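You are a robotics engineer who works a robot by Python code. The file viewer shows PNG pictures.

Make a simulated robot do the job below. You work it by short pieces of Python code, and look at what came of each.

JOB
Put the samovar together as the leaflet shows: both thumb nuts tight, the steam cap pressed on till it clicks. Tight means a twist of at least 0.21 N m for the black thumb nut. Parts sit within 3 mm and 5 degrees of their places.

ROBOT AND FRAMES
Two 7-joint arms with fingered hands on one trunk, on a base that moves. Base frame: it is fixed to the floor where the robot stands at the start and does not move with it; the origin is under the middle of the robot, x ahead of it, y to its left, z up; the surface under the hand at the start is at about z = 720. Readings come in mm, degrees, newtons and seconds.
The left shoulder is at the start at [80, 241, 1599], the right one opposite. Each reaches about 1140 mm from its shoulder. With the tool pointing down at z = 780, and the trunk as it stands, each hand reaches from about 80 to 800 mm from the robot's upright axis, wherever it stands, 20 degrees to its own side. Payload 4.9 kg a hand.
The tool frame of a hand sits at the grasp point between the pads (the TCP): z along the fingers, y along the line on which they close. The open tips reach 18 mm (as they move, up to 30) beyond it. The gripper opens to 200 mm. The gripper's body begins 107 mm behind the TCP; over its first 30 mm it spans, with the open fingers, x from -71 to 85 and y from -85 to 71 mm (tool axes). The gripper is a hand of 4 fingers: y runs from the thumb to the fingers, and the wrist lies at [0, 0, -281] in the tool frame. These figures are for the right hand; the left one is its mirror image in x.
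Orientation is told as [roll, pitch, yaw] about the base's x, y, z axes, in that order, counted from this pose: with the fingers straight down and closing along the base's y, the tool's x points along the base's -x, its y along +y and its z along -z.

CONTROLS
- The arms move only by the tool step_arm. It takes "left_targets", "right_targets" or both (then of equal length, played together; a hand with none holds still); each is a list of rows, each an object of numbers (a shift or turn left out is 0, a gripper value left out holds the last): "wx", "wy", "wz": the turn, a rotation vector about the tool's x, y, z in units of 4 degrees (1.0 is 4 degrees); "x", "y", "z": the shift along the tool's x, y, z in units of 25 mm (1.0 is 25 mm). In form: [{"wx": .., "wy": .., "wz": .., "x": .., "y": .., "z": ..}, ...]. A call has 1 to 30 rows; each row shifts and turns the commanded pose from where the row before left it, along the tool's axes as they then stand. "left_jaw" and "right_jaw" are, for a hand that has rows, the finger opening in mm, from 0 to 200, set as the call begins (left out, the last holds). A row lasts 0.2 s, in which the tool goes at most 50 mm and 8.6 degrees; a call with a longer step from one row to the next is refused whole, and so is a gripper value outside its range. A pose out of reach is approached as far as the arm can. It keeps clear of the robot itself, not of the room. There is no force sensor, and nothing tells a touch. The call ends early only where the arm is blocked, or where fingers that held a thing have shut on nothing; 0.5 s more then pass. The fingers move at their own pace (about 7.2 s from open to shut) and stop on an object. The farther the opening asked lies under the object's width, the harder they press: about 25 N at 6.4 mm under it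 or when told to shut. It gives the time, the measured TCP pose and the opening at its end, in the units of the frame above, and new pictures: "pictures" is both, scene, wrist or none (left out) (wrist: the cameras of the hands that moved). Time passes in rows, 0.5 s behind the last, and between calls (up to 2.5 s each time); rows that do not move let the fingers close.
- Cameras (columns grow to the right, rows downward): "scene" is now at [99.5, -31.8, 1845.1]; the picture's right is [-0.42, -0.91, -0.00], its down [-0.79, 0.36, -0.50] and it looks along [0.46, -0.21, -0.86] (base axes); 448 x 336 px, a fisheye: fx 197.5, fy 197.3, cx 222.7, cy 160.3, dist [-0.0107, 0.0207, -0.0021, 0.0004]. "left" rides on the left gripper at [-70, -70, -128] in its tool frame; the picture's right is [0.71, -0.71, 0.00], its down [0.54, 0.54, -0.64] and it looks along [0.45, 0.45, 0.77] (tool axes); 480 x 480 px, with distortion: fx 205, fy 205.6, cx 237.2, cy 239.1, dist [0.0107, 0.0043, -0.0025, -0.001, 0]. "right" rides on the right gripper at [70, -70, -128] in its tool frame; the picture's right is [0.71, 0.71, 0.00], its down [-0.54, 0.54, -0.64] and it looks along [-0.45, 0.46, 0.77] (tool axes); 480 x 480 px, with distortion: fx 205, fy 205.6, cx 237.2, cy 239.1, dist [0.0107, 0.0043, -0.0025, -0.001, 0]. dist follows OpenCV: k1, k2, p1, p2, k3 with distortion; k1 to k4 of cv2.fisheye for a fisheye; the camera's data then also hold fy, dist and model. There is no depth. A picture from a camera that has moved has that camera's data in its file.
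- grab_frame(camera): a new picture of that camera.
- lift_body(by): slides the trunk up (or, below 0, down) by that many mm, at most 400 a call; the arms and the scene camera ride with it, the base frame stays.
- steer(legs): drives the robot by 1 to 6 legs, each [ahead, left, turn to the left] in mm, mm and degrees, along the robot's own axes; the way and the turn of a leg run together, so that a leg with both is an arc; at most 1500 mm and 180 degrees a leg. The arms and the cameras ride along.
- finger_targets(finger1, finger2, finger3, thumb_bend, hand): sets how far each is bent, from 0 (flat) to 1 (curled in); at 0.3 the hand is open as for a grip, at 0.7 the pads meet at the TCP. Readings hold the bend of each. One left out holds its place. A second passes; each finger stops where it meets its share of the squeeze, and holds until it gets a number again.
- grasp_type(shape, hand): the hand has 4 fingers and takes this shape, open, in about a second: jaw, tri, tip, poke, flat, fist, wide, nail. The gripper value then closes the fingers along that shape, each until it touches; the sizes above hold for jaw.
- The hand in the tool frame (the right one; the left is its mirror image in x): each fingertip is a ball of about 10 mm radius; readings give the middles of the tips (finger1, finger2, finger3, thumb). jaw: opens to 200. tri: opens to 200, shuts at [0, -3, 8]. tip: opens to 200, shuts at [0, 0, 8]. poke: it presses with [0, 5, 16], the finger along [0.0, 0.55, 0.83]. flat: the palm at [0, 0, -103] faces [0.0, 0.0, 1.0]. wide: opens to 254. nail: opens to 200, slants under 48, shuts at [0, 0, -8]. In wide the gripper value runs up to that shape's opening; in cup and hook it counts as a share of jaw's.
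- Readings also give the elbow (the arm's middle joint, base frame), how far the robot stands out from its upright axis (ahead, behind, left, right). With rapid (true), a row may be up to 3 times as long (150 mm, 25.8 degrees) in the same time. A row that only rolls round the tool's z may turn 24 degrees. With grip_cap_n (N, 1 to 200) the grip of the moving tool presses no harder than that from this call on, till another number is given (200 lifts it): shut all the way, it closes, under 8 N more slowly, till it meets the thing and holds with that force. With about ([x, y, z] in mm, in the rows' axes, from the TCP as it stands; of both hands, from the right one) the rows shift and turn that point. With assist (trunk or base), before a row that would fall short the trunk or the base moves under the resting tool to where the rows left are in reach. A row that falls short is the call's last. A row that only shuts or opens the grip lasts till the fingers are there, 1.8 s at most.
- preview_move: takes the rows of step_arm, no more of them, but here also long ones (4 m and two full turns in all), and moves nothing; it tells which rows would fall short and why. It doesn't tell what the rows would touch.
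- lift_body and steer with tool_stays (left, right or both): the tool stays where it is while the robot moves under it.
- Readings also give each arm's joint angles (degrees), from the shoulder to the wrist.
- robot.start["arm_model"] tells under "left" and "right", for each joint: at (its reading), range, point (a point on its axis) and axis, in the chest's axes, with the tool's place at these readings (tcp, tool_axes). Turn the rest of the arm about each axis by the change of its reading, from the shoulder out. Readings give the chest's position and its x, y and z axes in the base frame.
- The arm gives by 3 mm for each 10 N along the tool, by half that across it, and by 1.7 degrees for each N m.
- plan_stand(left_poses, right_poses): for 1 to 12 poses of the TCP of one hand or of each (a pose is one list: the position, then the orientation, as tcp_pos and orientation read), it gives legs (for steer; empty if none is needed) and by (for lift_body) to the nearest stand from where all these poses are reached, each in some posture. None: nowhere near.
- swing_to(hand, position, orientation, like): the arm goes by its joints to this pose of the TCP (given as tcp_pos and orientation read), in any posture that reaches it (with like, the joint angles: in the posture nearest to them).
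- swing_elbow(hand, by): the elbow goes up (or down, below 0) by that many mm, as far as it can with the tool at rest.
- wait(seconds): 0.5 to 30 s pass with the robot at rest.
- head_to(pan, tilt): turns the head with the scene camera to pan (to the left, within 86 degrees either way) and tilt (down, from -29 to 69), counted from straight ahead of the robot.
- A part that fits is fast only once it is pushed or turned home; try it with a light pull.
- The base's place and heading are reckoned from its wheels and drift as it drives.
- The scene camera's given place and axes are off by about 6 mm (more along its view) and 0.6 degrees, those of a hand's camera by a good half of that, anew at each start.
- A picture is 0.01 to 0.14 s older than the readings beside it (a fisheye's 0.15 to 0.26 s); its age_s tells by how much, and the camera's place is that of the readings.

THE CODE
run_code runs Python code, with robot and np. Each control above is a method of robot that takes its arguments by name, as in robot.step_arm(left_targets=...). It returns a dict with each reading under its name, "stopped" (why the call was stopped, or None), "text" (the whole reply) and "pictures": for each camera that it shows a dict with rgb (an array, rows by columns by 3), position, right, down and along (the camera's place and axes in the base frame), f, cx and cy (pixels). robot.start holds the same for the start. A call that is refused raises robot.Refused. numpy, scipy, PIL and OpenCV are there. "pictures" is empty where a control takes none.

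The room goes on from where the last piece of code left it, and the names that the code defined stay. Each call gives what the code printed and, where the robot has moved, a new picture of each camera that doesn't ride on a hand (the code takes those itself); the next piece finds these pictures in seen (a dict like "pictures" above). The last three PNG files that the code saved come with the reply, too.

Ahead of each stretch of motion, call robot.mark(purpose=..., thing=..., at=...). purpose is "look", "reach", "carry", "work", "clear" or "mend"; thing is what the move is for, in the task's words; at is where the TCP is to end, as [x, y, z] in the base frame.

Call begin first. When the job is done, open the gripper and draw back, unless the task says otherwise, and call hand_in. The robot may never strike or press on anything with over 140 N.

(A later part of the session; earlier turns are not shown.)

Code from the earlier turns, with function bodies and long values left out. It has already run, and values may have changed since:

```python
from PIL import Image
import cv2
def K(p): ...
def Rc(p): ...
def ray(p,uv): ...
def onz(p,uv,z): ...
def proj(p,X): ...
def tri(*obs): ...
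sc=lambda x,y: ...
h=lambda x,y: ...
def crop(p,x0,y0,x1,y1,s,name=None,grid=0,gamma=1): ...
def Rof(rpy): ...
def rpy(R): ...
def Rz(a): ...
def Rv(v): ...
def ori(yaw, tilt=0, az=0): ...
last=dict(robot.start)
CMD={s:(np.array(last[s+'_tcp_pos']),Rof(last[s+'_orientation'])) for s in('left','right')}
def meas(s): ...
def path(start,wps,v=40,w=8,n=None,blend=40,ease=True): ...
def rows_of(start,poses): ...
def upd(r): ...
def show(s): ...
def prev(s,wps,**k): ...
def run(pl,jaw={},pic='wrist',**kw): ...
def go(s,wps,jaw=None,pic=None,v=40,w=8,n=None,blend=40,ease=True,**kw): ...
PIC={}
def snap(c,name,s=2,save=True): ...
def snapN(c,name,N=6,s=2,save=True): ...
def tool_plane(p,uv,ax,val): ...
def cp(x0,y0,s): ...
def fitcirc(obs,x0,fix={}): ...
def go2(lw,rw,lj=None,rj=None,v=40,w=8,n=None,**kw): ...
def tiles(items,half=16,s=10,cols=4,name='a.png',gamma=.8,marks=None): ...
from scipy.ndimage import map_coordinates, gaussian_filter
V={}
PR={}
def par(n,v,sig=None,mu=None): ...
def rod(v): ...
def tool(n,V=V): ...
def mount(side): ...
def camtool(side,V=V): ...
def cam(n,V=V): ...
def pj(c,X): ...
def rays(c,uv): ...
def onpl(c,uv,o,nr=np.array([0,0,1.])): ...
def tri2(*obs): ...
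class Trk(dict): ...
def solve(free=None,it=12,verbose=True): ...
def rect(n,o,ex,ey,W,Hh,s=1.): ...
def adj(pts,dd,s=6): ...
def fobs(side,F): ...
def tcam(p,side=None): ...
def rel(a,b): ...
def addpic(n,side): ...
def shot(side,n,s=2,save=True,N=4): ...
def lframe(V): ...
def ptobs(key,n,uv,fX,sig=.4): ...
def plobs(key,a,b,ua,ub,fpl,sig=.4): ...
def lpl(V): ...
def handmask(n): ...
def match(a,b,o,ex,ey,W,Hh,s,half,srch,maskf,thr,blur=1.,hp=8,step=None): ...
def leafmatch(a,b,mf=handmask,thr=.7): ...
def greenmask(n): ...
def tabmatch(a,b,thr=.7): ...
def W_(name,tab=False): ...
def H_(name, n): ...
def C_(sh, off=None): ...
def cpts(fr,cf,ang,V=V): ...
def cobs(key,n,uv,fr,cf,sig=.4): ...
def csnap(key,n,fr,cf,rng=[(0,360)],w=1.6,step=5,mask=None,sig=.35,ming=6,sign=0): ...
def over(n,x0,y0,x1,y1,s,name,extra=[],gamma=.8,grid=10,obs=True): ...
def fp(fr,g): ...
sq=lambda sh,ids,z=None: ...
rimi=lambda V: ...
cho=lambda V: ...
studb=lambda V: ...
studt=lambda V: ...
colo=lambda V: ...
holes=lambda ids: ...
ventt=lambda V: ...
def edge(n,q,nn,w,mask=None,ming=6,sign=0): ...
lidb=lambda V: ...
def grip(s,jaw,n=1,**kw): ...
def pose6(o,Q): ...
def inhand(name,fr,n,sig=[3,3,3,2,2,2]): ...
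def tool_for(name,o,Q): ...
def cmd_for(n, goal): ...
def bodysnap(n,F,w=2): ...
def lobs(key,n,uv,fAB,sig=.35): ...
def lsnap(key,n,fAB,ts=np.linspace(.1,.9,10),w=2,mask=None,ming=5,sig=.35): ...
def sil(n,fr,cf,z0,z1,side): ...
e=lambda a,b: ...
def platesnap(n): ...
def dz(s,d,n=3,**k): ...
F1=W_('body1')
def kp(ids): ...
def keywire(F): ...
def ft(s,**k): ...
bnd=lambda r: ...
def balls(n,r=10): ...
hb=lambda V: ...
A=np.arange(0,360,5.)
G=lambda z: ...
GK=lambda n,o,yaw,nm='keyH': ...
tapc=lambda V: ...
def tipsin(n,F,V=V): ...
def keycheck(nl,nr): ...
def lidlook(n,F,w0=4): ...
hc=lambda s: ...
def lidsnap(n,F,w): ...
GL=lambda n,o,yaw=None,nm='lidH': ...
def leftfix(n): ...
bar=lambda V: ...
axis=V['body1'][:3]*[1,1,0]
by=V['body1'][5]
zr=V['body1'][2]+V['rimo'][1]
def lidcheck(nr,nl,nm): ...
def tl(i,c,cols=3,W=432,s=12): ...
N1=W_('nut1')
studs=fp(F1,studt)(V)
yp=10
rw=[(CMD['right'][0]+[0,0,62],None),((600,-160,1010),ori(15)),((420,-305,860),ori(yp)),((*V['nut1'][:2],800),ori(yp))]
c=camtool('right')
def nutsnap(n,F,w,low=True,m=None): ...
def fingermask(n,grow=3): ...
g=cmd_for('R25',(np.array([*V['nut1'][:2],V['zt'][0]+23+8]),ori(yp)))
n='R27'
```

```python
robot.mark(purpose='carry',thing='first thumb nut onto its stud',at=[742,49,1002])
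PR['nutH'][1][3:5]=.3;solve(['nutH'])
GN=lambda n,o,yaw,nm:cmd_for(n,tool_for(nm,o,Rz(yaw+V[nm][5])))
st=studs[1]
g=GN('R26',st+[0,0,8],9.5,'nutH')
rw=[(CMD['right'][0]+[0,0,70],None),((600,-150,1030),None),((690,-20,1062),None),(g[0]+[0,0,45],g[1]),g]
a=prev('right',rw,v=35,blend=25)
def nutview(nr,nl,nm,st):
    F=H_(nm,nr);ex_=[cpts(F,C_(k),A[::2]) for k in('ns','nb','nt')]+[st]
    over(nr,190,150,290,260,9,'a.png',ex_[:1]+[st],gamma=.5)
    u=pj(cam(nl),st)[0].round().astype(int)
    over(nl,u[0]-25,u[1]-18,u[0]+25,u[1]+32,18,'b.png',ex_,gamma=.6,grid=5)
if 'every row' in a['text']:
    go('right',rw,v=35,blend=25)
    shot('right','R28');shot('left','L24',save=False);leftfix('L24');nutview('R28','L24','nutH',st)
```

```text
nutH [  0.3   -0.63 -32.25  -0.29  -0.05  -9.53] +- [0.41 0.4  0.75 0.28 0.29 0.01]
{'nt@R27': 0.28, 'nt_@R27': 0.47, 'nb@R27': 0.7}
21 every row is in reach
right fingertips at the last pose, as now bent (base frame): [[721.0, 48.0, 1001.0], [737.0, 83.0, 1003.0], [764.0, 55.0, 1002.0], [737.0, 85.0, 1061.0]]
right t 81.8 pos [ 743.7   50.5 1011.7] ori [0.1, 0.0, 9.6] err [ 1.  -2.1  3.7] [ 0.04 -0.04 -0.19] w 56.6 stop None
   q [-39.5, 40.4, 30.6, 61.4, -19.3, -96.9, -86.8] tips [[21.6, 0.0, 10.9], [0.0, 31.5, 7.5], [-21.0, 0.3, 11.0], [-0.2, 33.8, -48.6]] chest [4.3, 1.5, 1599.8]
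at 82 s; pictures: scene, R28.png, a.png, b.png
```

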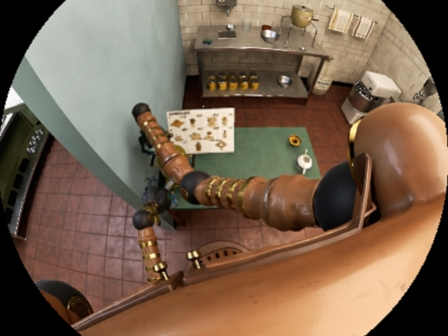

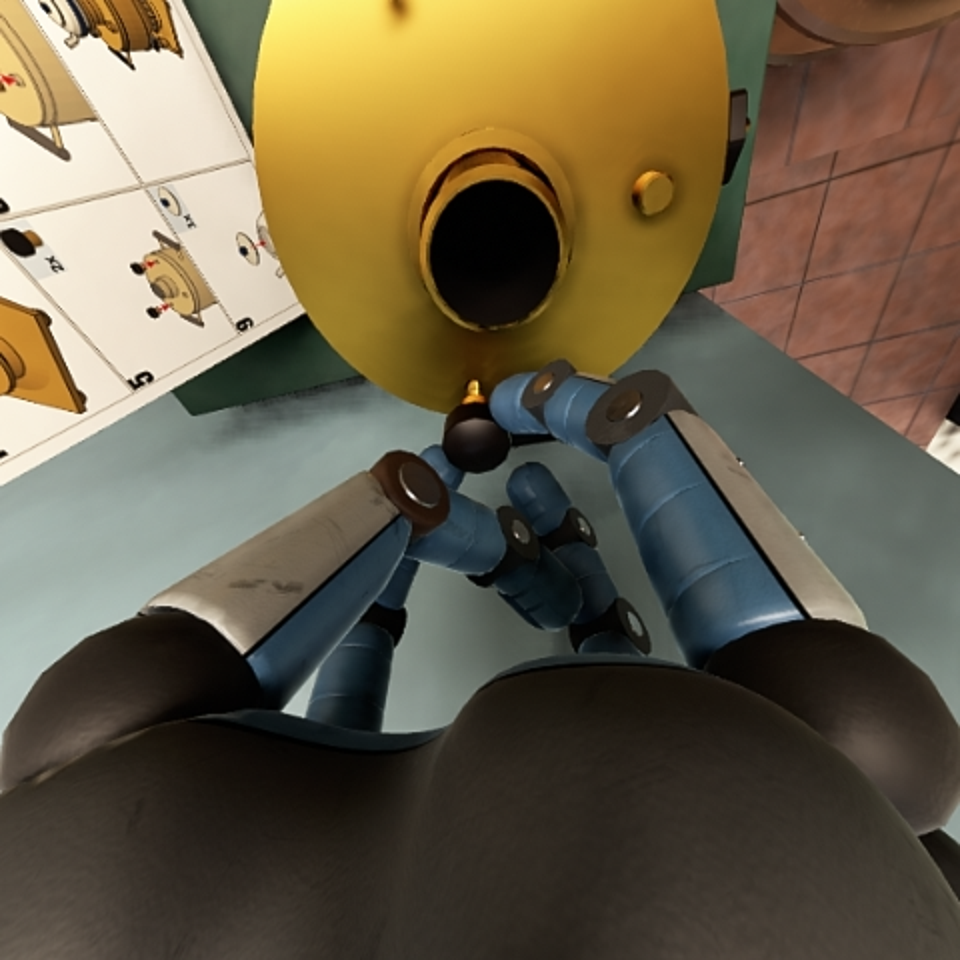

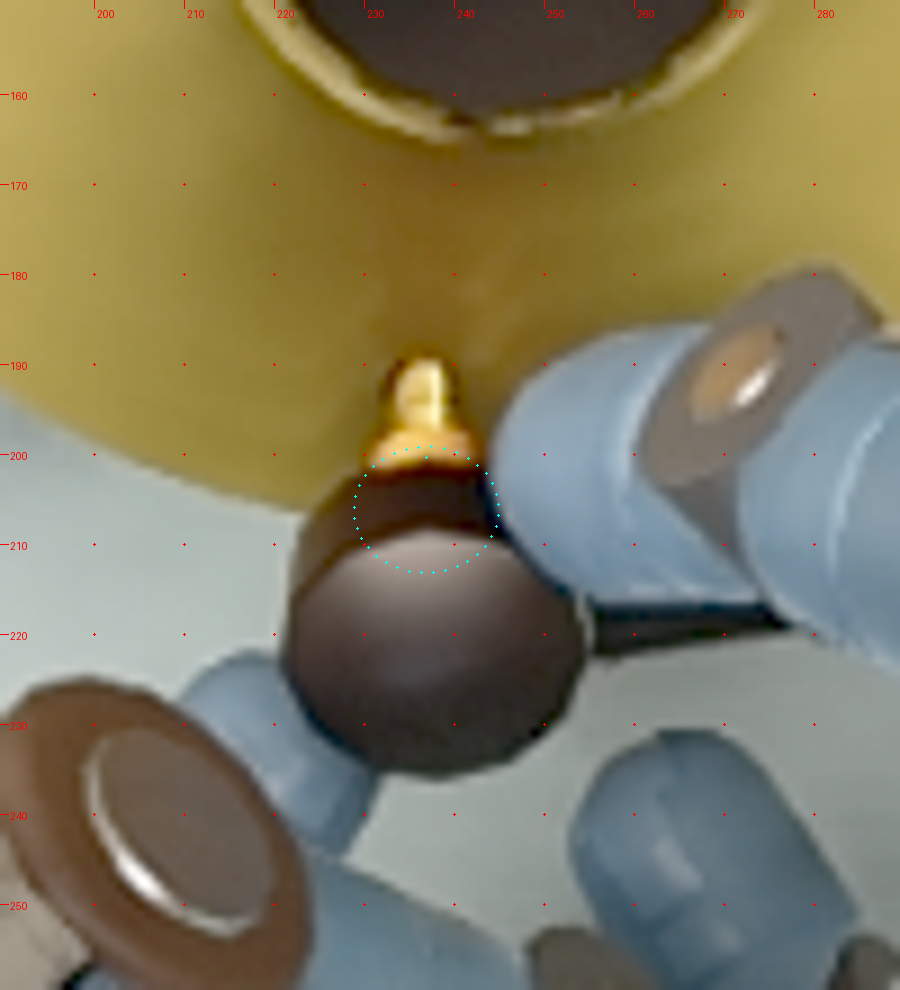

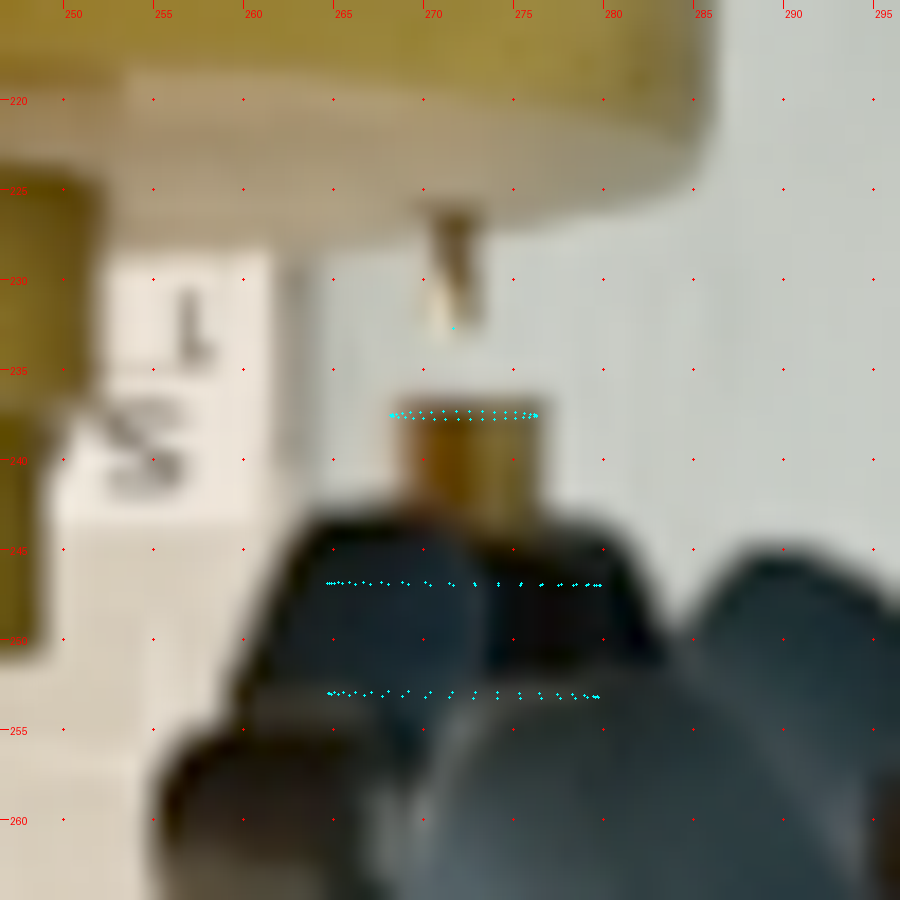

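```python
par('lid2',[*axis[:2],zr,0,0,by],[1.5,1.5,1,.1,.1,1]);FL2=W_('lid2')
def topfix(n,w0=4,v=False):
    m=fingermask(n)
    for w in(w0,1.5):
        csnap('lido',n,FL2,'lido',[(50,310)],mask=m,w=w);csnap('chi',n,F1,'chi',step=10,mask=m,w=w,sign=1);solve(['d_'+n],verbose=v and w<2)
for n in('R23','R28'): print(leafmatch('L1',n,fingermask));topfix(n)
csnap('vent','R28',FL2,'vent',step=20,w=3,sign=-1)
solve(['lid2','d_R23','d_R28'])
q=cp(190,150,9);q2=cp(247,215,18)
par('nutH2',V['nutH'],[2,2,3,3,3,.01]);F=H_('nutH2','R28');par('stL',st,[1,1,.5]);stF=lambda k:(lambda V:(V[k].copy(),np.eye(3)))
par('str',[2.6,0],[.5,.01])
for w in(3,1.5):
    nutsnap('R28',F,w);csnap('ns','R28',F,'ns',[(-65,-30),(30,65)],step=8,w=w)
    for sd in(1,-1): lsnap('ns%d'%sd,'L24',sil('L24',F,'ns',1,9,sd),[.2,.4,.6,.8],w=min(w,2))
    lsnap('nsb','L24',fp(F,lambda V:[[-2,-4,0],[2,4,0]]),[.1,.4,.6,.9],w=2)
    solve(['nutH2'],verbose=False)
ptobs('stb','R28',[q(420,390)],lambda V:V['stL']-[0,0,11.1],.3);ptobs('stt','L24',[q2(454,333)],lambda V:V['stL'],.25)
solve(['nutH2','stL']);print(pose6(*F(V)),F(V)[0]-V['stL'],tipsin('R28',F))
nutview('R28','L24','nutH2',V['stL'])
```

```text
16
11
lid2 [699.04  -1.36 956.19  -0.    -0.01 155.14] +- [0.14 0.18 0.28 0.1  0.1  0.22]
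{'leafL1R23': 0.18, 'lido@R23': 0.19, 'chi@R23': 0.25, 'leafL1R28': 0.95, 'lido@R28': 0.22, 'chi@R28': 0.56, 'vent@R28': 0.64}
nutH2 [ -0.32  -0.07 -34.17   0.18   0.82  -9.53] +- [0.22 0.18 0.25 0.46 0.51 0.01]
stL [742.27  48.46 971.45] +- [0.31 0.29 0.34]
{'nt@R28': 0.21, 'nt_@R28': 0.31, 'nb@R28': 0.8, 'ns@R28': 1.09, 'ns1@L24': 0.35, 'ns-1@L24': 0.35, 'nsb@L24': 0.12, 'stb@R28': 0.28, 'stt@L24': 0.35}
[742.62  51.23 978.27   0.13   0.84   0.1 ] [0.35 2.77 6.82] [[-21.33  -3.44  22.96]
 [ -5.3   31.2   26.57]
 [ 20.63   3.91  23.47]
 [ -6.3   33.54  82.66]]
at 82 s; pictures: a.png, b.png
```

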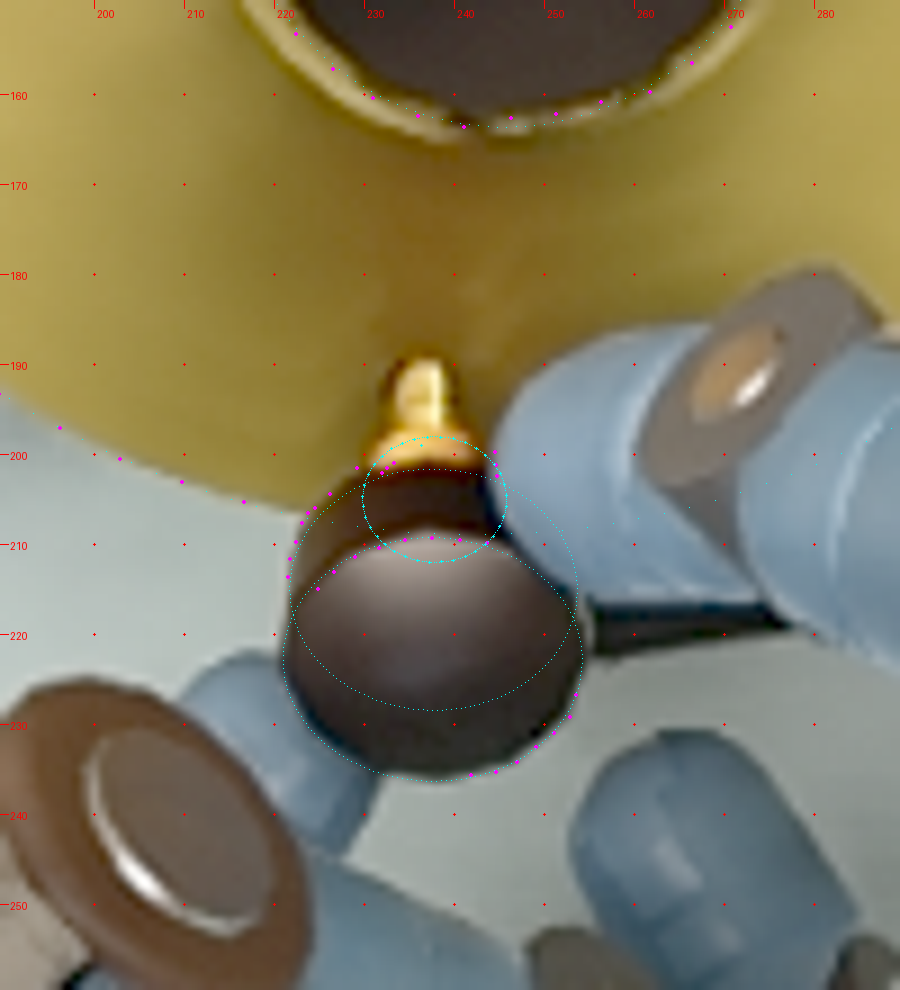

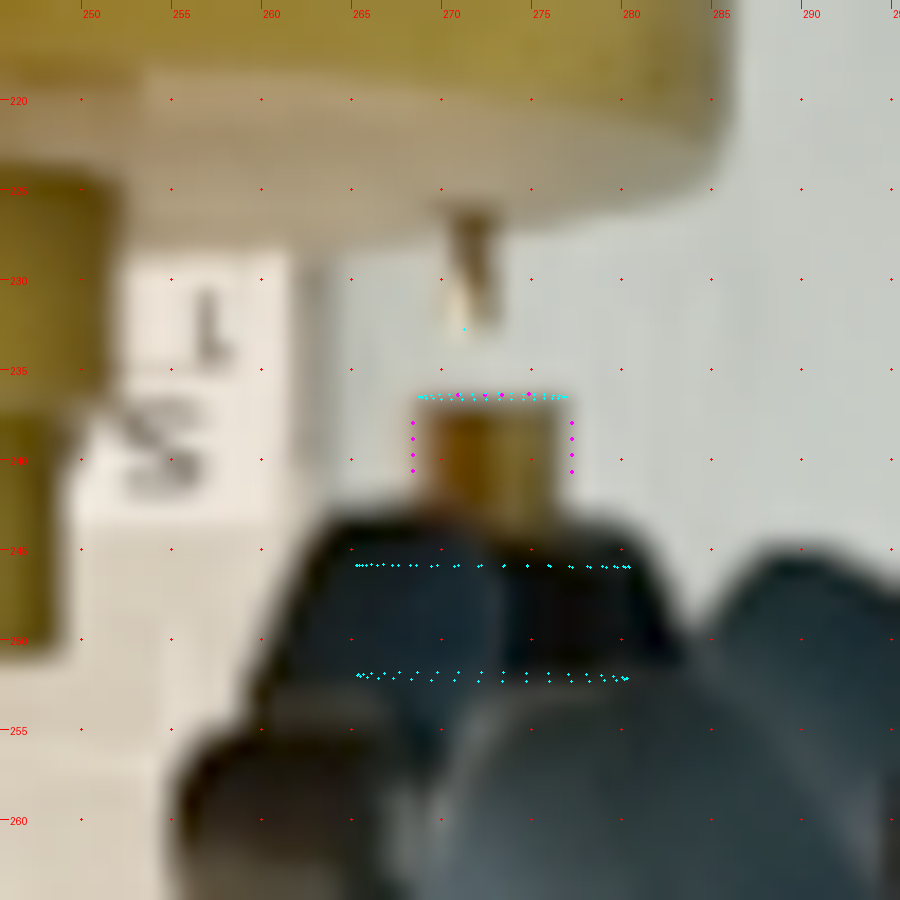

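```python
c0_=CMD['right'][0]+[-.6,-2.2,0]
go('right',[(c0_+[0,0,-3],None),(c0_+[0,0,-10],None)],n=4,v=3,blend=0,ease=False)
cnt=[28,24]
def both(save=False):
    cnt[0]+=1;cnt[1]+=1;nr,nl='R%d'%cnt[0],'L%d'%cnt[1]
    shot('right',nr,save=save,N=2);shot('left',nl,save=False);leftfix(nl);return nr,nl
def nutstate(st,nm='nutH2',name='a.png'):
    nr,nl=both();topfix(nr);F=H_(nm,nr);print(nr,nl,'tool-stud',tool(nr)[0]-st,'nut-stud',F(V)[0]-st)
    a=over(nr,195,165,285,265,7,None,[cpts(F,C_(k),A[::2]) for k in('ns','nt')]+[st],gamma=.5)
    u=pj(cam(nl),st)[0].round().astype(int)
    b_=over(nl,u[0]-22,u[1]-18,u[0]+22,u[1]+32,14,None,[cpts(F,C_(k),A[::4]) for k in('ns','nb','nt')]+[st],gamma=.6,grid=5)
    Image.fromarray(np.hstack([np.array(a),np.array(b_)])).save(name);return nr,nl
nutstate(V['stL'])
```

```text
right t 83.1 pos [ 742.    48.8 1002.5] ori [0.1, -0.1, 9.5] err [-0.1 -1.6  4.5] [ 0.06 -0.13 -0.29] w 58.0 stop None
   q [-40.2, 40.3, 32.4, 60.8, -20.3, -95.7, -87.5] tips [[21.6, 0.0, 11.1], [0.0, 31.5, 7.5], [-21.3, -0.7, 10.4], [0.0, 33.8, -49.9]] chest [4.5, 1.5, 1599.3]
R29 L25 tool-stud [-0.2   0.53 31.24] nut-stud [-0.43  0.48 -2.93]
at 83 s; pictures: scene, a.png
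```

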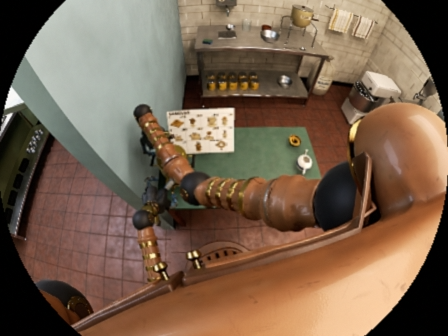

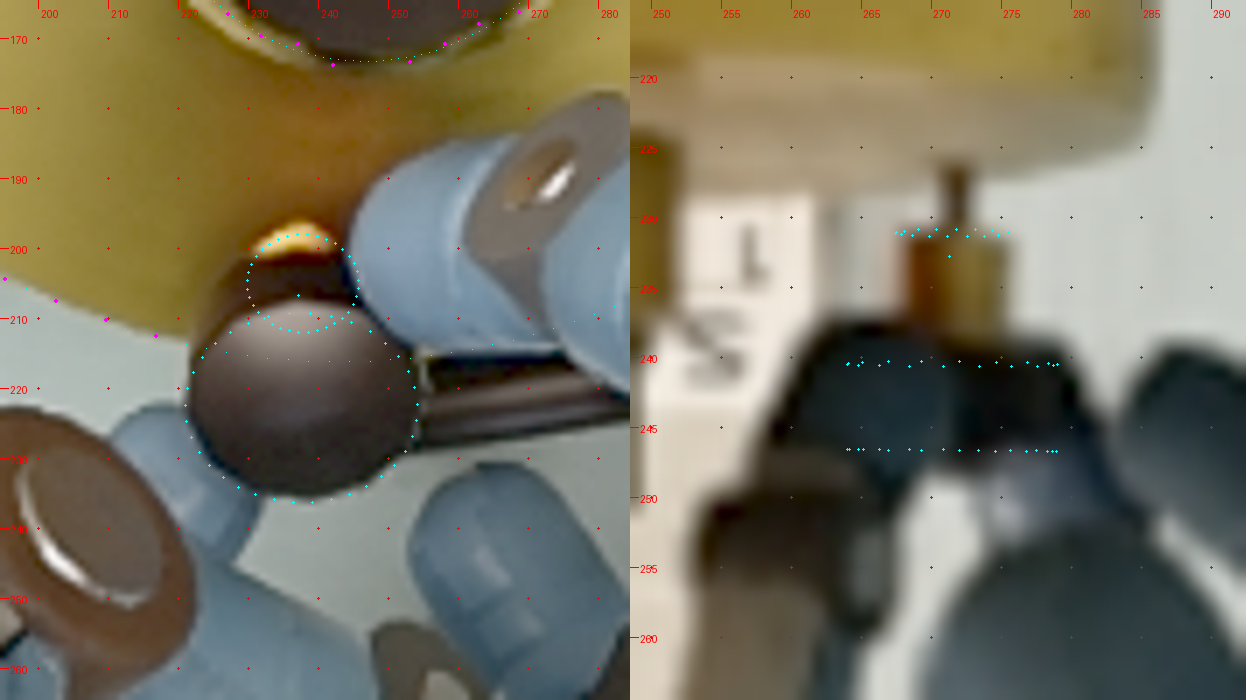

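```python
dz('right',-4,2);nutstate(V['stL'])
```

```text
right t 83.7 pos [741.7  49.  998. ] ori [0.1, -0.1, 9.6] err [-0.4 -1.4  4. ] [ 0.06 -0.13 -0.19] w 57.3 stop None
   q [-40.1, 40.2, 32.4, 60.3, -20.2, -95.1, -87.3] tips [[21.8, -0.9, 11.0], [0.0, 31.5, 7.5], [-20.0, -0.2, 10.0], [-0.8, 34.2, -48.7]] chest [4.5, 1.6, 1599.3]
R30 L26 tool-stud [-0.12  1.01 27.18] nut-stud [-0.33  0.96 -6.99]
at 84 s; pictures: scene, a.png
```

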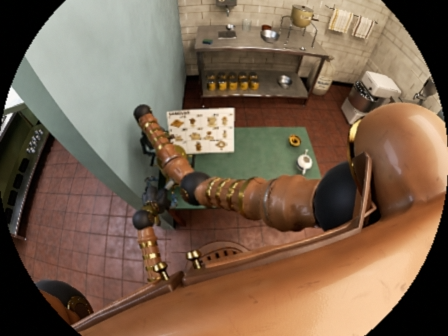

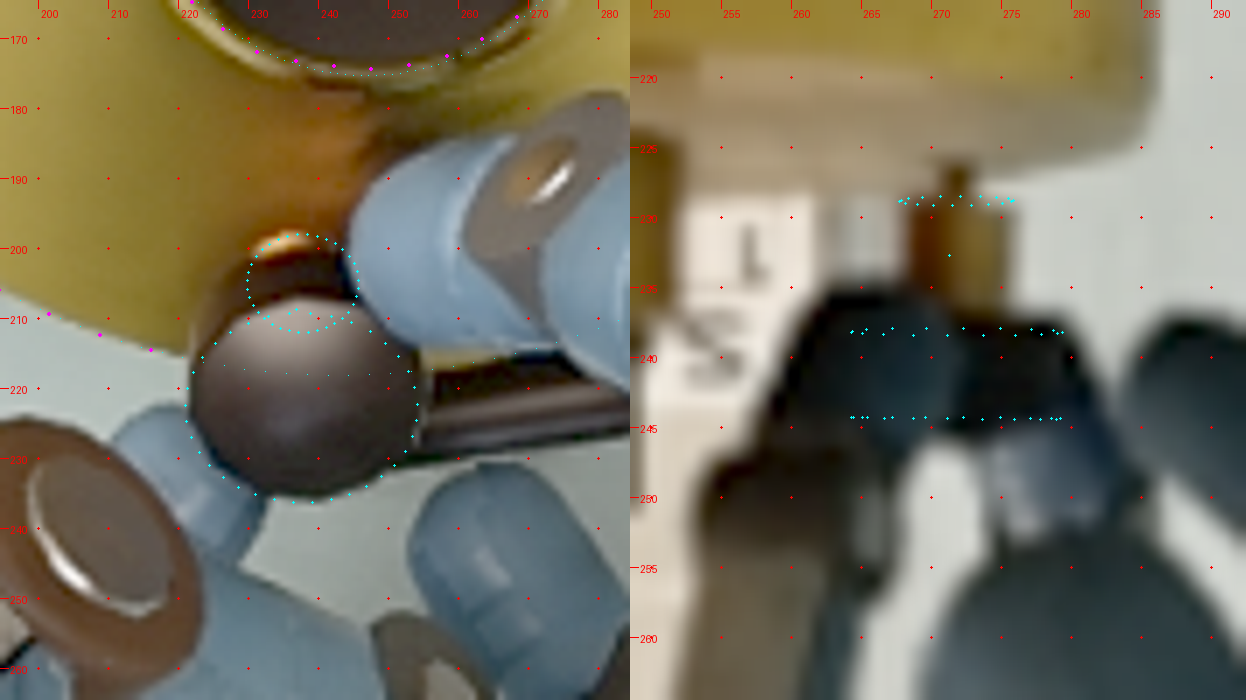

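```python
dz('right',[0,-.6,-4],2);nutstate(V['stL'])
```

```text
right t 84.5 pos [742.3  47.8 995.3] ori [0.1, -0.2, 9.7] err [ 0.2 -2.   5.3] [ 0.08 -0.23 -0.09] w 56.2 stop None
   q [-39.9, 40.3, 32.3, 59.8, -20.2, -94.7, -87.3] tips [[19.7, -0.1, 10.3], [0.0, 31.5, 7.5], [-21.9, 1.0, 10.2], [-0.8, 34.2, -48.7]] chest [3.8, 2.5, 1599.4]
R31 L27 tool-stud [ 0.04  1.09 25.06] nut-stud [-0.16  1.06 -9.11]
at 84 s; pictures: scene, a.png
```

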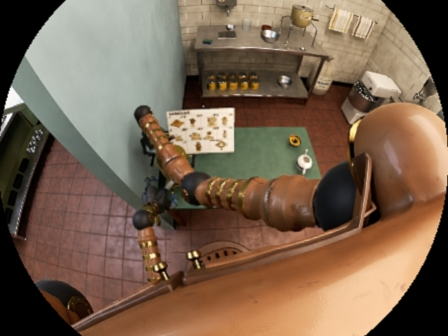

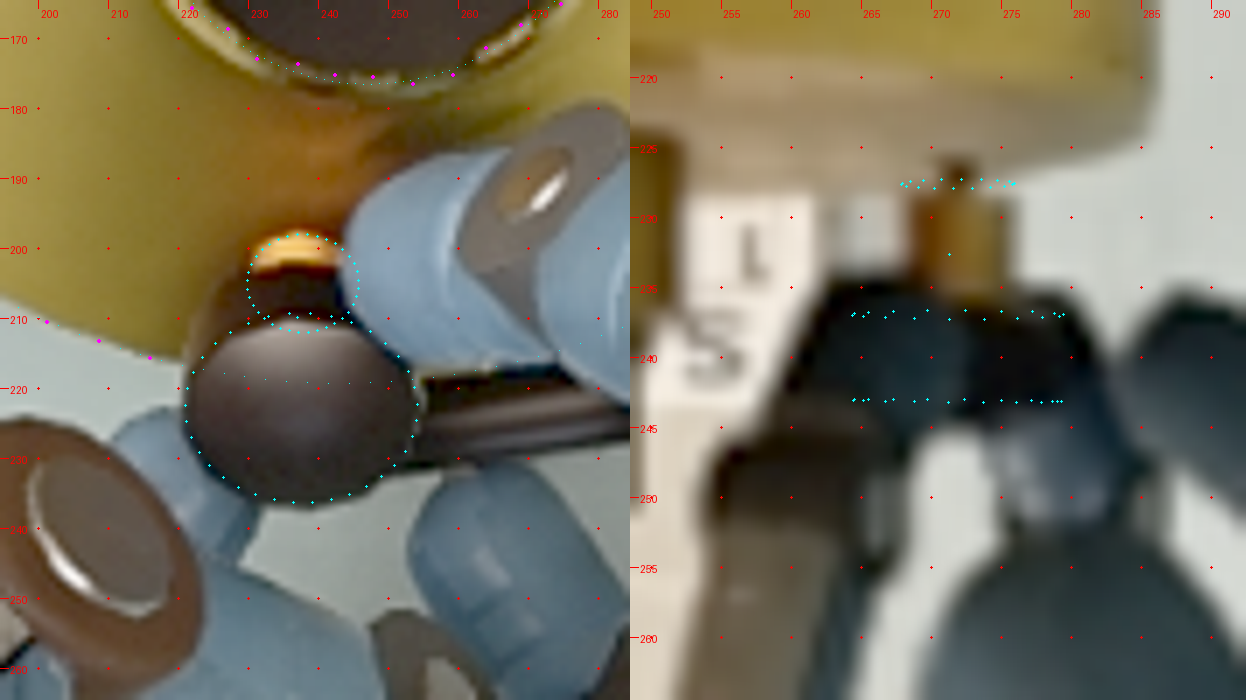

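```python
robot.mark(purpose='work',thing='screw down the first thumb nut',at=[742,48,992])
def turn(s,a,d=(0,0,0),step=None,**kw):
    # a>0: clockwise seen from above
    p,R=CMD[s];pure=not np.any(d);N=int(np.ceil(abs(a)/(step or (22 if pure else 8.3))))
    return run({s:[(p+np.array(d)*(i+1)/N,R@Rz(a*(i+1)/N)) for i in range(N)]},{},None,**kw)
turn('right',103,step=15)
nr,nl=nutstate(V['stL']);print(V['d_'+nl],V['d_'+nr]);over(nr,0,0,480,400,2,'b.png')
```

```text
right t 86.3 pos [743.4  48.9 995.9] ori [0.0, -0.1, -93.0] err [ 1.3 -0.9  5.9] [-0.15 -0.05  0.21] w 58.2 stop None
   q [-47.8, 45.4, 51.9, 59.2, -34.1, -91.0, 8.4] tips [[21.0, -1.1, 10.4], [0.0, 31.5, 7.5], [-21.2, 2.1, 8.8], [-0.1, 33.3, -52.1]] chest [4.0, 3.0, 1599.8]
R32 L28 tool-stud [ 0.19 -0.15 23.76] nut-stud [  0.16   0.03 -10.41]
[-0.16  0.81 -0.04  0.08 -0.03  0.01] [-0.56 -0.66 -0.38 -0.16  0.04  0.  ]
at 86 s; pictures: scene, a.png, b.png
```

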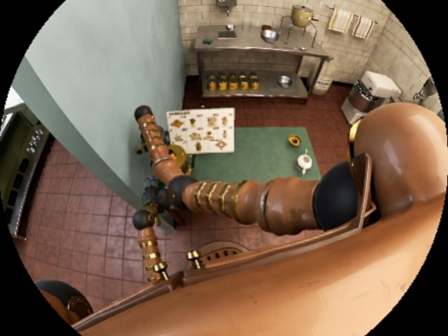

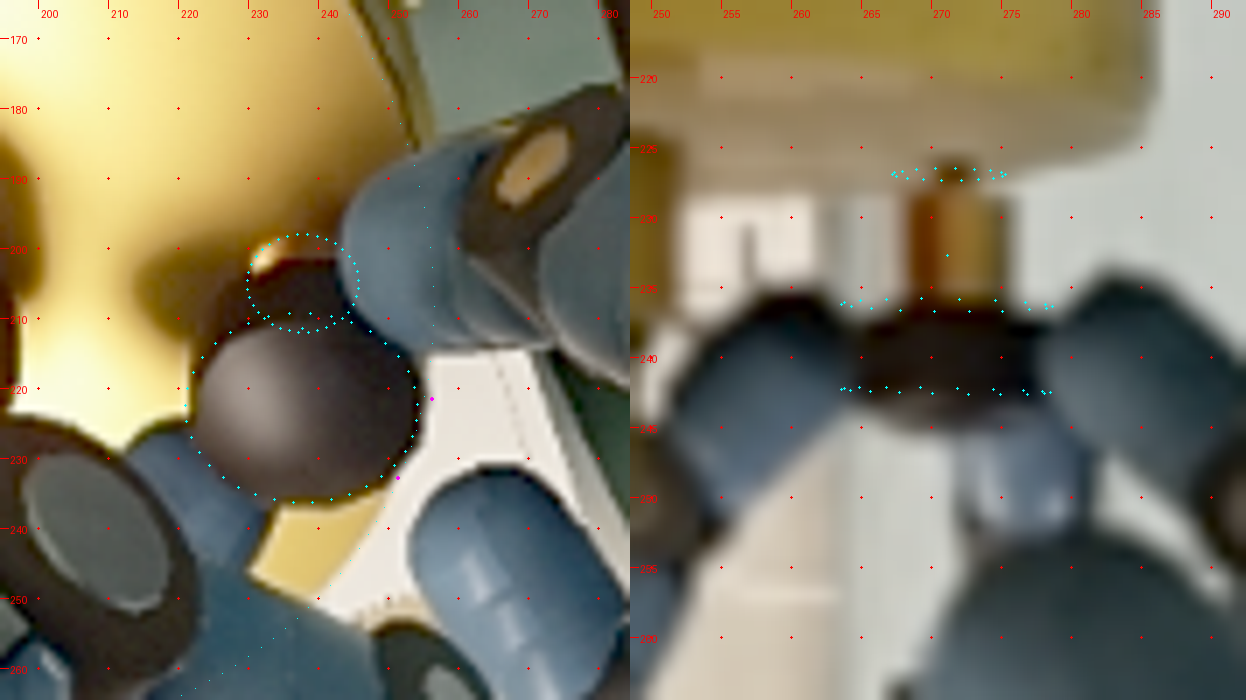

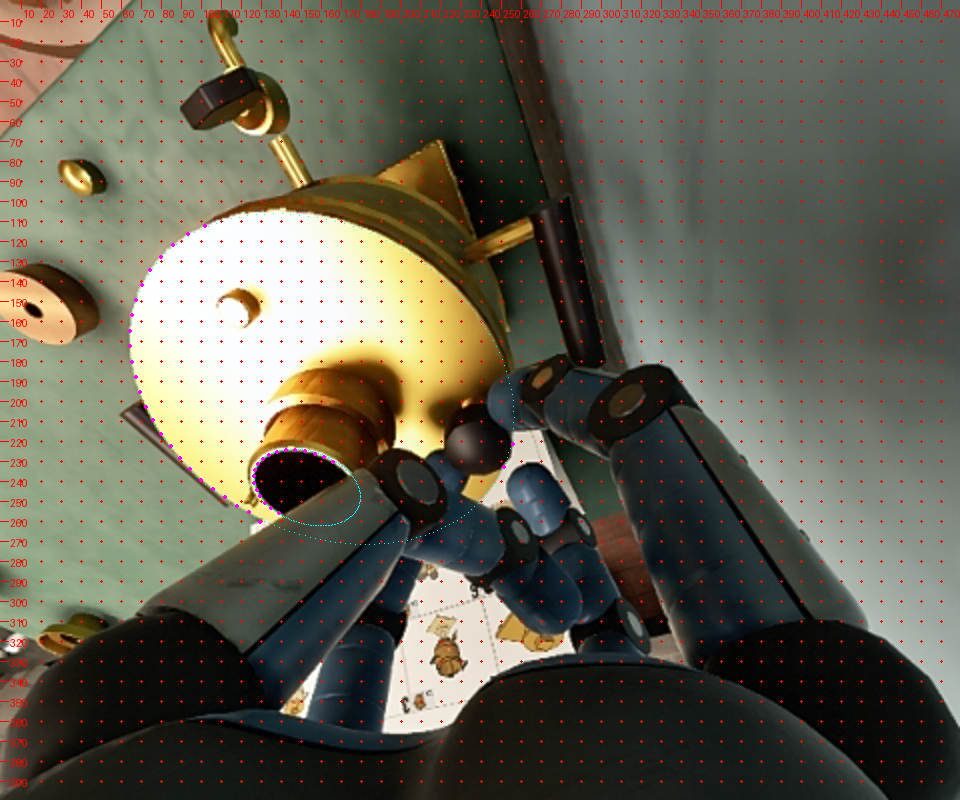

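```python
def lin(n): return ((PIC[n]['rgb']/255.)**2.2).mean(2).astype(np.float32)
def shift(a,b,box):
    x0,y0,x1,y1=box;Ta=np.sqrt(lin(a))[y0:y1,x0:x1];Ib=np.sqrt(lin(b));M=np.array([[1,0,x0],[0,1,y0]],np.float32)
    try: cc,M=cv2.findTransformECC(Ta,Ib,M,cv2.MOTION_TRANSLATION,(3,100,1e-6),None,1);return np.array([M[0,2]-x0,M[1,2]-y0])
    except cv2.error: return np.array([99.,99.])
def vedge(n,xs,y,w=2.5):
    I=lin(n);ys=np.arange(y-w,y+w+.01,.05);pr=np.mean([map_coordinates(I,[ys,0*ys+x],order=3) for x in xs],0);g=np.gradient(pr);g=g*np.sign(g[np.abs(g).argmax()]);g=np.clip(g-.3*g.max(),0,None)
    return (g*ys).sum()/g.sum()
def track(nl,x=271.7,ref='L28',y1=228,y2=244.8,dx=(-4.5,-3.5,-2.5,-1.5)):
    s=shift(ref,nl,(228,48,252,148));p=shift(ref,nl,(180,45,300,75));bg=(shift(ref,nl,(0,20,40,70))+shift(ref,nl,(330,0,365,45))*0);b=shift(ref,nl,(183,195,292,219))
    o=dict(spout=s,plate=p,body=b,holder=bg,stem=vedge(nl,x+b[0]+np.array([-3,-2.5,2.5,3]),y1+b[1])-b[1],top=vedge(nl,x+b[0]+np.array(dx),y2+b[1])-b[1])
    print(nl,{k:np.round(v,2) for k,v in o.items()});return o
for n in('L27','L28'): track(n)
def stroke(a=106,back=None,r=17,step=18,d=(0,0,0)):
    upd(robot.finger_targets(hand='right',finger1=bnd(29),finger3=bnd(29)))
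    turn('right',-(back or a))
    if np.any(d): dz('right',d,1)
    ft('right',finger1=bnd(r),finger3=bnd(r))
    turn('right',a,step=step)
stroke(106,105)
nr,nl=nutstate(V['stL']);track(nl)
```

```text
L27 {'spout': array([0.25, 0.01], dtype=float32), 'plate': array([0.18, 0.01], dtype=float32), 'body': array([ 0.29, -0.08], dtype=float32), 'holder': array([0.4 , 0.14], dtype=float32), 'stem': np.float64(228.65), 'top': np.float64(246.6)}
L28 {'spout': array([0., 0.], dtype=float32), 'plate': array([0., 0.], dtype=float32), 'body': array([0., 0.], dtype=float32), 'holder': array([0., 0.], dtype=float32), 'stem': np.float64(228.55), 'top': np.float64(246.0)}
right t 89.0 pos [742.1  48.8 993.8] ori [0.0, 0.1, 12.1] err [ 0.  -1.   3.8] [-0.07  0.04  0.31] w 58.8 stop None
   q [-39.6, 40.2, 31.7, 59.3, -19.9, -94.6, -89.4] tips [[28.4, -0.1, 8.3], [0.0, 31.5, 7.5], [-29.7, -0.2, 8.1], [-0.3, 33.5, -49.5]] chest [3.8, 0.4, 1599.5]
right t 90.3 pos [743.2  47.8 994.4] ori [0.0, -0.2, 11.8] err [ 1.1 -2.   4.4] [-0.01 -0.25  0.01] w 57.2 stop None
   q [-39.6, 40.1, 31.7, 59.6, -19.9, -94.7, -89.2] tips [[20.3, -0.1, 10.1], [0.0, 31.5, 7.5], [-23.2, -0.7, 10.9], [-0.3, 34.4, -49.2]] chest [3.7, 0.2, 1599.6]
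   bend [0.65, 0.61, 0.64, 1.0]
right t 92.0 pos [741.6  48.  994.3] ori [-0.2, 0.2, -94.5] err [-0.5 -1.8  4.3] [ 0.16  0.13 -0.29] w 59.0 stop None
   q [-47.8, 45.2, 51.8, 59.4, -33.6, -91.0, 9.7] tips [[23.0, -2.0, 9.6], [0.0, 31.5, 7.5], [-20.5, 0.7, 9.1], [-1.0, 34.3, -51.0]] chest [3.8, 0.6, 1600.3]
R33 L29 tool-stud [-0.5  -0.51 22.49] nut-stud [ -0.64  -0.19 -11.68]
L29 {'spout': array([0.01, 0.05], dtype=float32), 'plate': array([0.02, 0.04], dtype=float32), 'body': array([0.04, 0.09], dtype=float32), 'holder': array([0.06, 0.08], dtype=float32), 'stem': np.float64(228.28), 'top': np.float64(245.88)}
at 92 s; pictures: scene, a.png
```

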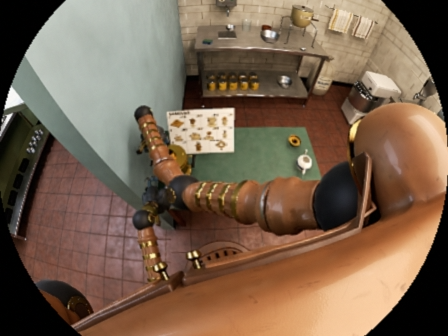

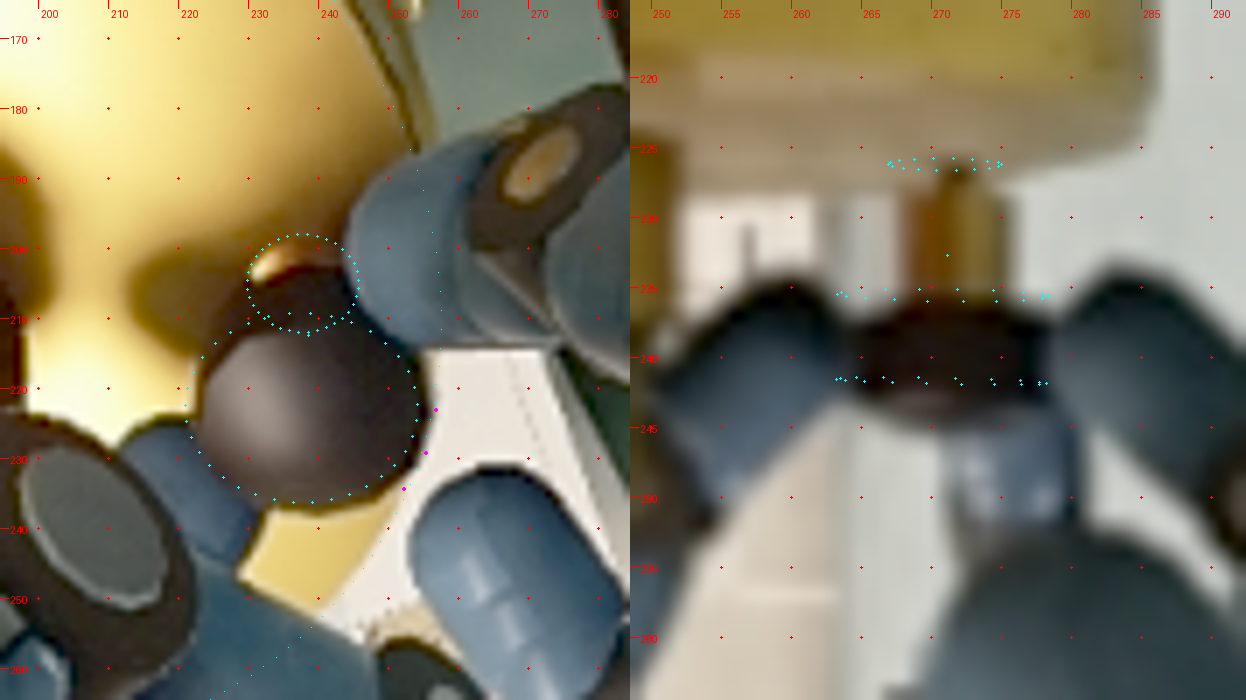

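```python
import io,contextlib
def quiet(f,*a,**k):
    with contextlib.redirect_stdout(io.StringIO()) as s: r=f(*a,**k)
    if 'STOPPED' in s.getvalue(): print(s.getvalue());raise RuntimeError('stopped')
    return r
for i in range(2):
    quiet(stroke,106);show('right')
    nr,nl=nutstate(V['stL']);o=track(nl)
    if abs(o['spout']-o['holder']).max()>1: break
tiles([(PIC[n],np.array([271.7,235])+shift('L28',n,(183,195,292,219))) for n in ['L%d'%i for i in range(28,cnt[1]+1)]],13,13,4,'b.png',.6)
```

```text
right t 97.5 pos [742.   48.4 993.2] ori [0.0, 0.3, -94.8] err [-0.1 -1.4  3.2] [ 0.25 -0.08 -0.59] w 56.9 stop None
   q [-47.9, 45.3, 52.0, 59.6, -33.7, -90.9, 9.9] tips [[21.6, -1.0, 10.0], [0.0, 31.5, 7.5], [-21.4, 0.0, 9.7], [0.0, 34.1, -49.0]] chest [3.9, 1.9, 1599.1]
R34 L30 tool-stud [ 0.08 -0.08 22.13] nut-stud [  0.1    0.29 -12.04]
L30 {'spout': array([ 0.25, -0.14], dtype=float32), 'plate': array([ 0.14, -0.11], dtype=float32), 'body': array([ 0.03, -0.1 ], dtype=float32), 'holder': array([ 0.03, -0.11], dtype=float32), 'stem': np.float64(227.68), 'top': np.float64(245.67)}
right t 103.1 pos [742.   48.6 994.1] ori [0.0, 0.4, -94.4] err [-0.1 -1.2  4.1] [ 0.35 -0.08 -0.19] w 57.6 stop None
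   q [-47.9, 45.0, 51.6, 59.9, -33.2, -91.2, 9.6] tips [[21.9, -1.5, 10.7], [0.0, 31.5, 7.5], [-21.8, 1.9, 10.4], [-0.2, 33.8, -48.7]] chest [4.6, 1.6, 1599.3]
R35 L31 tool-stud [-0.86 -0.61 22.55] nut-stud [ -0.9   -0.18 -11.62]
L31 {'spout': array([0.33, 0.12], dtype=float32), 'plate': array([0.07, 0.03], dtype=float32), 'body': array([0.2 , 0.14], dtype=float32), 'holder': array([0.1 , 0.09], dtype=float32), 'stem': np.float64(227.43), 'top': np.float64(245.51)}
at 103 s; pictures: scene, a.png, b.png
```

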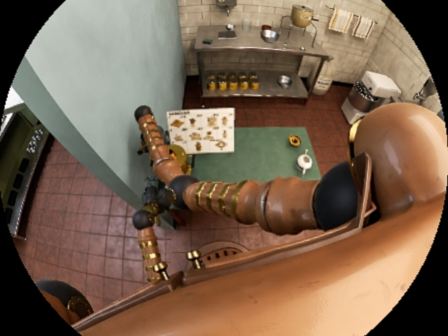

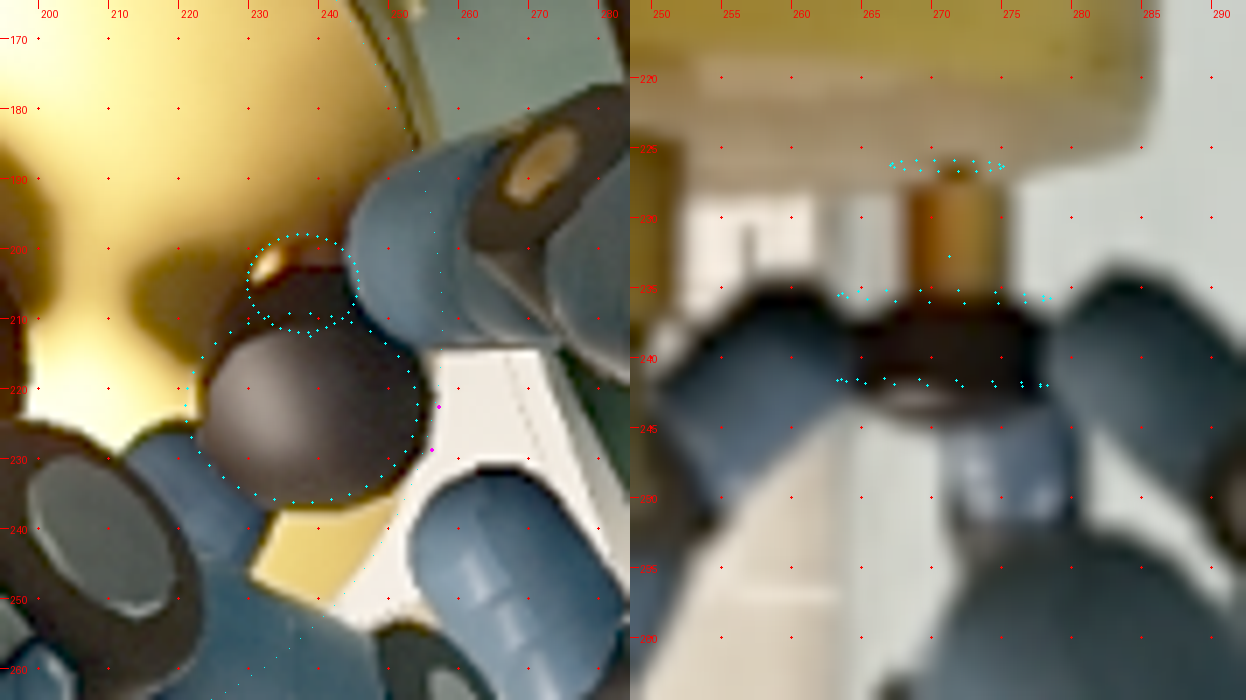

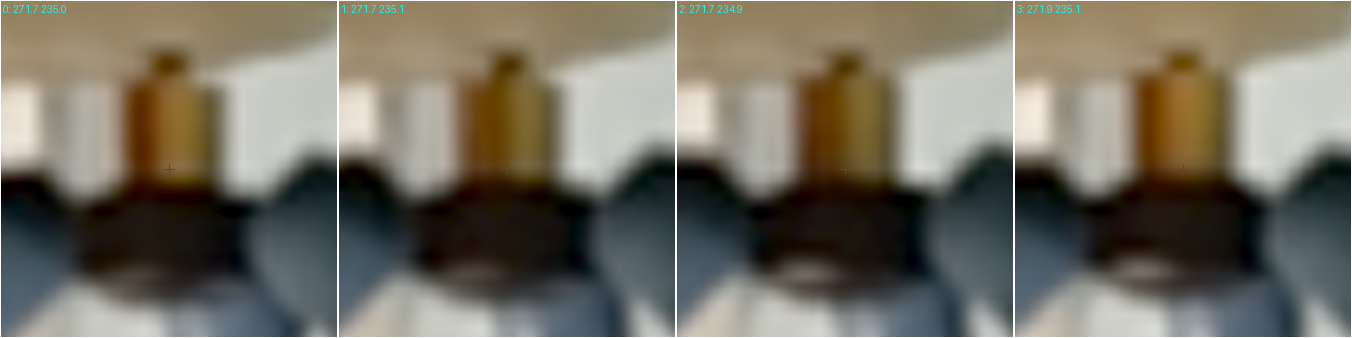

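```python
def strokes(N,st,trk,a=106,**k):
    global o
    for i in range(N):
        po=o;quiet(stroke,a,**k);nr,nl=quiet(nutstate,st);o=quiet(trk,nl)
        print(nl,'top %.2f stem %.2f'%(o['top'],o['stem']),'spout',(o['spout']-o['holder']).round(2),'plate',(o['plate']-o['holder']).round(2),'tool',(tool(nr)[0]-st).round(1),last['right_orientation'],last['right_fingertips'][0],last['right_fingertips'][2])
        if abs((o['spout']-o['holder'])-(po['spout']-po['holder'])).max()>.8 or po['top']-o['top']<.04: break
strokes(4,V['stL'],track)
```

```text
L32 top 245.33 stem 227.44 spout [0.28 0.03] plate [ 0.11 -0.01] tool [-0.3  0.7 22.6] [-0.4, 0.3, -94.3] [19.9, -2.0, 10.6] [-22.9, 3.3, 9.7]
L33 top 245.26 stem 227.38 spout [0.24 0.07] plate [0.12 0.02] tool [-0.7  0.2 22.4] [0.0, 0.4, -94.6] [21.3, -0.1, 10.1] [-21.8, 2.2, 10.1]
L34 top 245.21 stem 226.73 spout [0.29 0.  ] plate [ 0.16 -0.04] tool [ 0.1 -0.5 22.2] [0.1, 0.3, -94.5] [21.2, 2.2, 9.6] [-21.1, -2.8, 9.9]
L35 top 244.99 stem 226.56 spout [0.23 0.03] plate [ 0.07 -0.03] tool [-0.8  0.1 22.5] [0.1, 0.2, -94.5] [20.1, -3.5, 10.5] [-21.3, 3.2, 10.2]
at 126 s; pictures: scene, a.png
```

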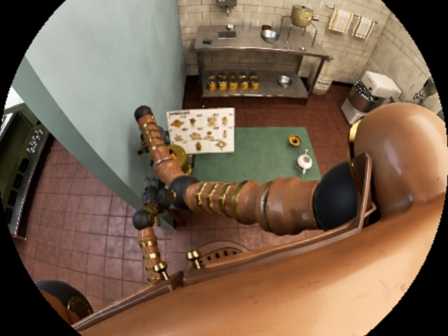

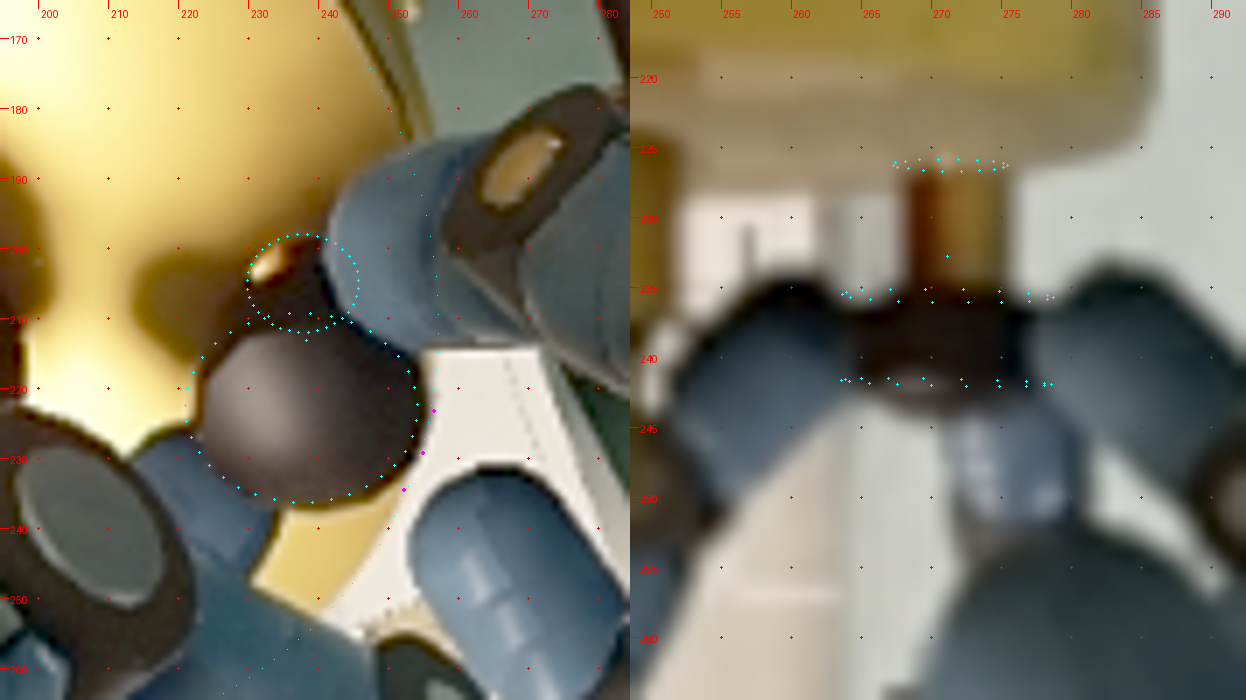

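```python
def chk(st,trk):
    global o
    po=o;nr,nl=quiet(nutstate,st);o=quiet(trk,nl)
    print(nl,'top %.2f stem %.2f'%(o['top'],o['stem']),'spout',(o['spout']-o['holder']).round(2),'plate',(o['plate']-o['holder']).round(2),'tool',(tool(nr)[0]-st).round(1),last['right_orientation'],rpy(CMD['right'][1])[2].round(1),last['right_fingertips'][0],last['right_fingertips'][2])
    return abs((o['spout']-o['holder'])-(po['spout']-po['holder'])).max()<.8
quiet(stroke,53,106)
if chk(V['stL'],track):
    quiet(turn,'right',53,step=18);chk(V['stL'],track)
```

```text
L36 top 245.66 stem 226.46 spout [0.02 0.04] plate [-0.13 -0.01] tool [-0.7  0.7 24.2] [0.0, 0.2, -41.8] -41.2 [19.2, -1.6, 9.7] [-22.2, 4.1, 9.8]
L37 top 244.83 stem 226.57 spout [0.31 0.03] plate [0.13 0.01] tool [-0.6  0.1 23. ] [-0.2, 0.5, -94.6] -94.2 [20.4, -2.0, 10.1] [-21.0, 4.5, 9.7]
at 132 s; pictures: scene, a.png
```

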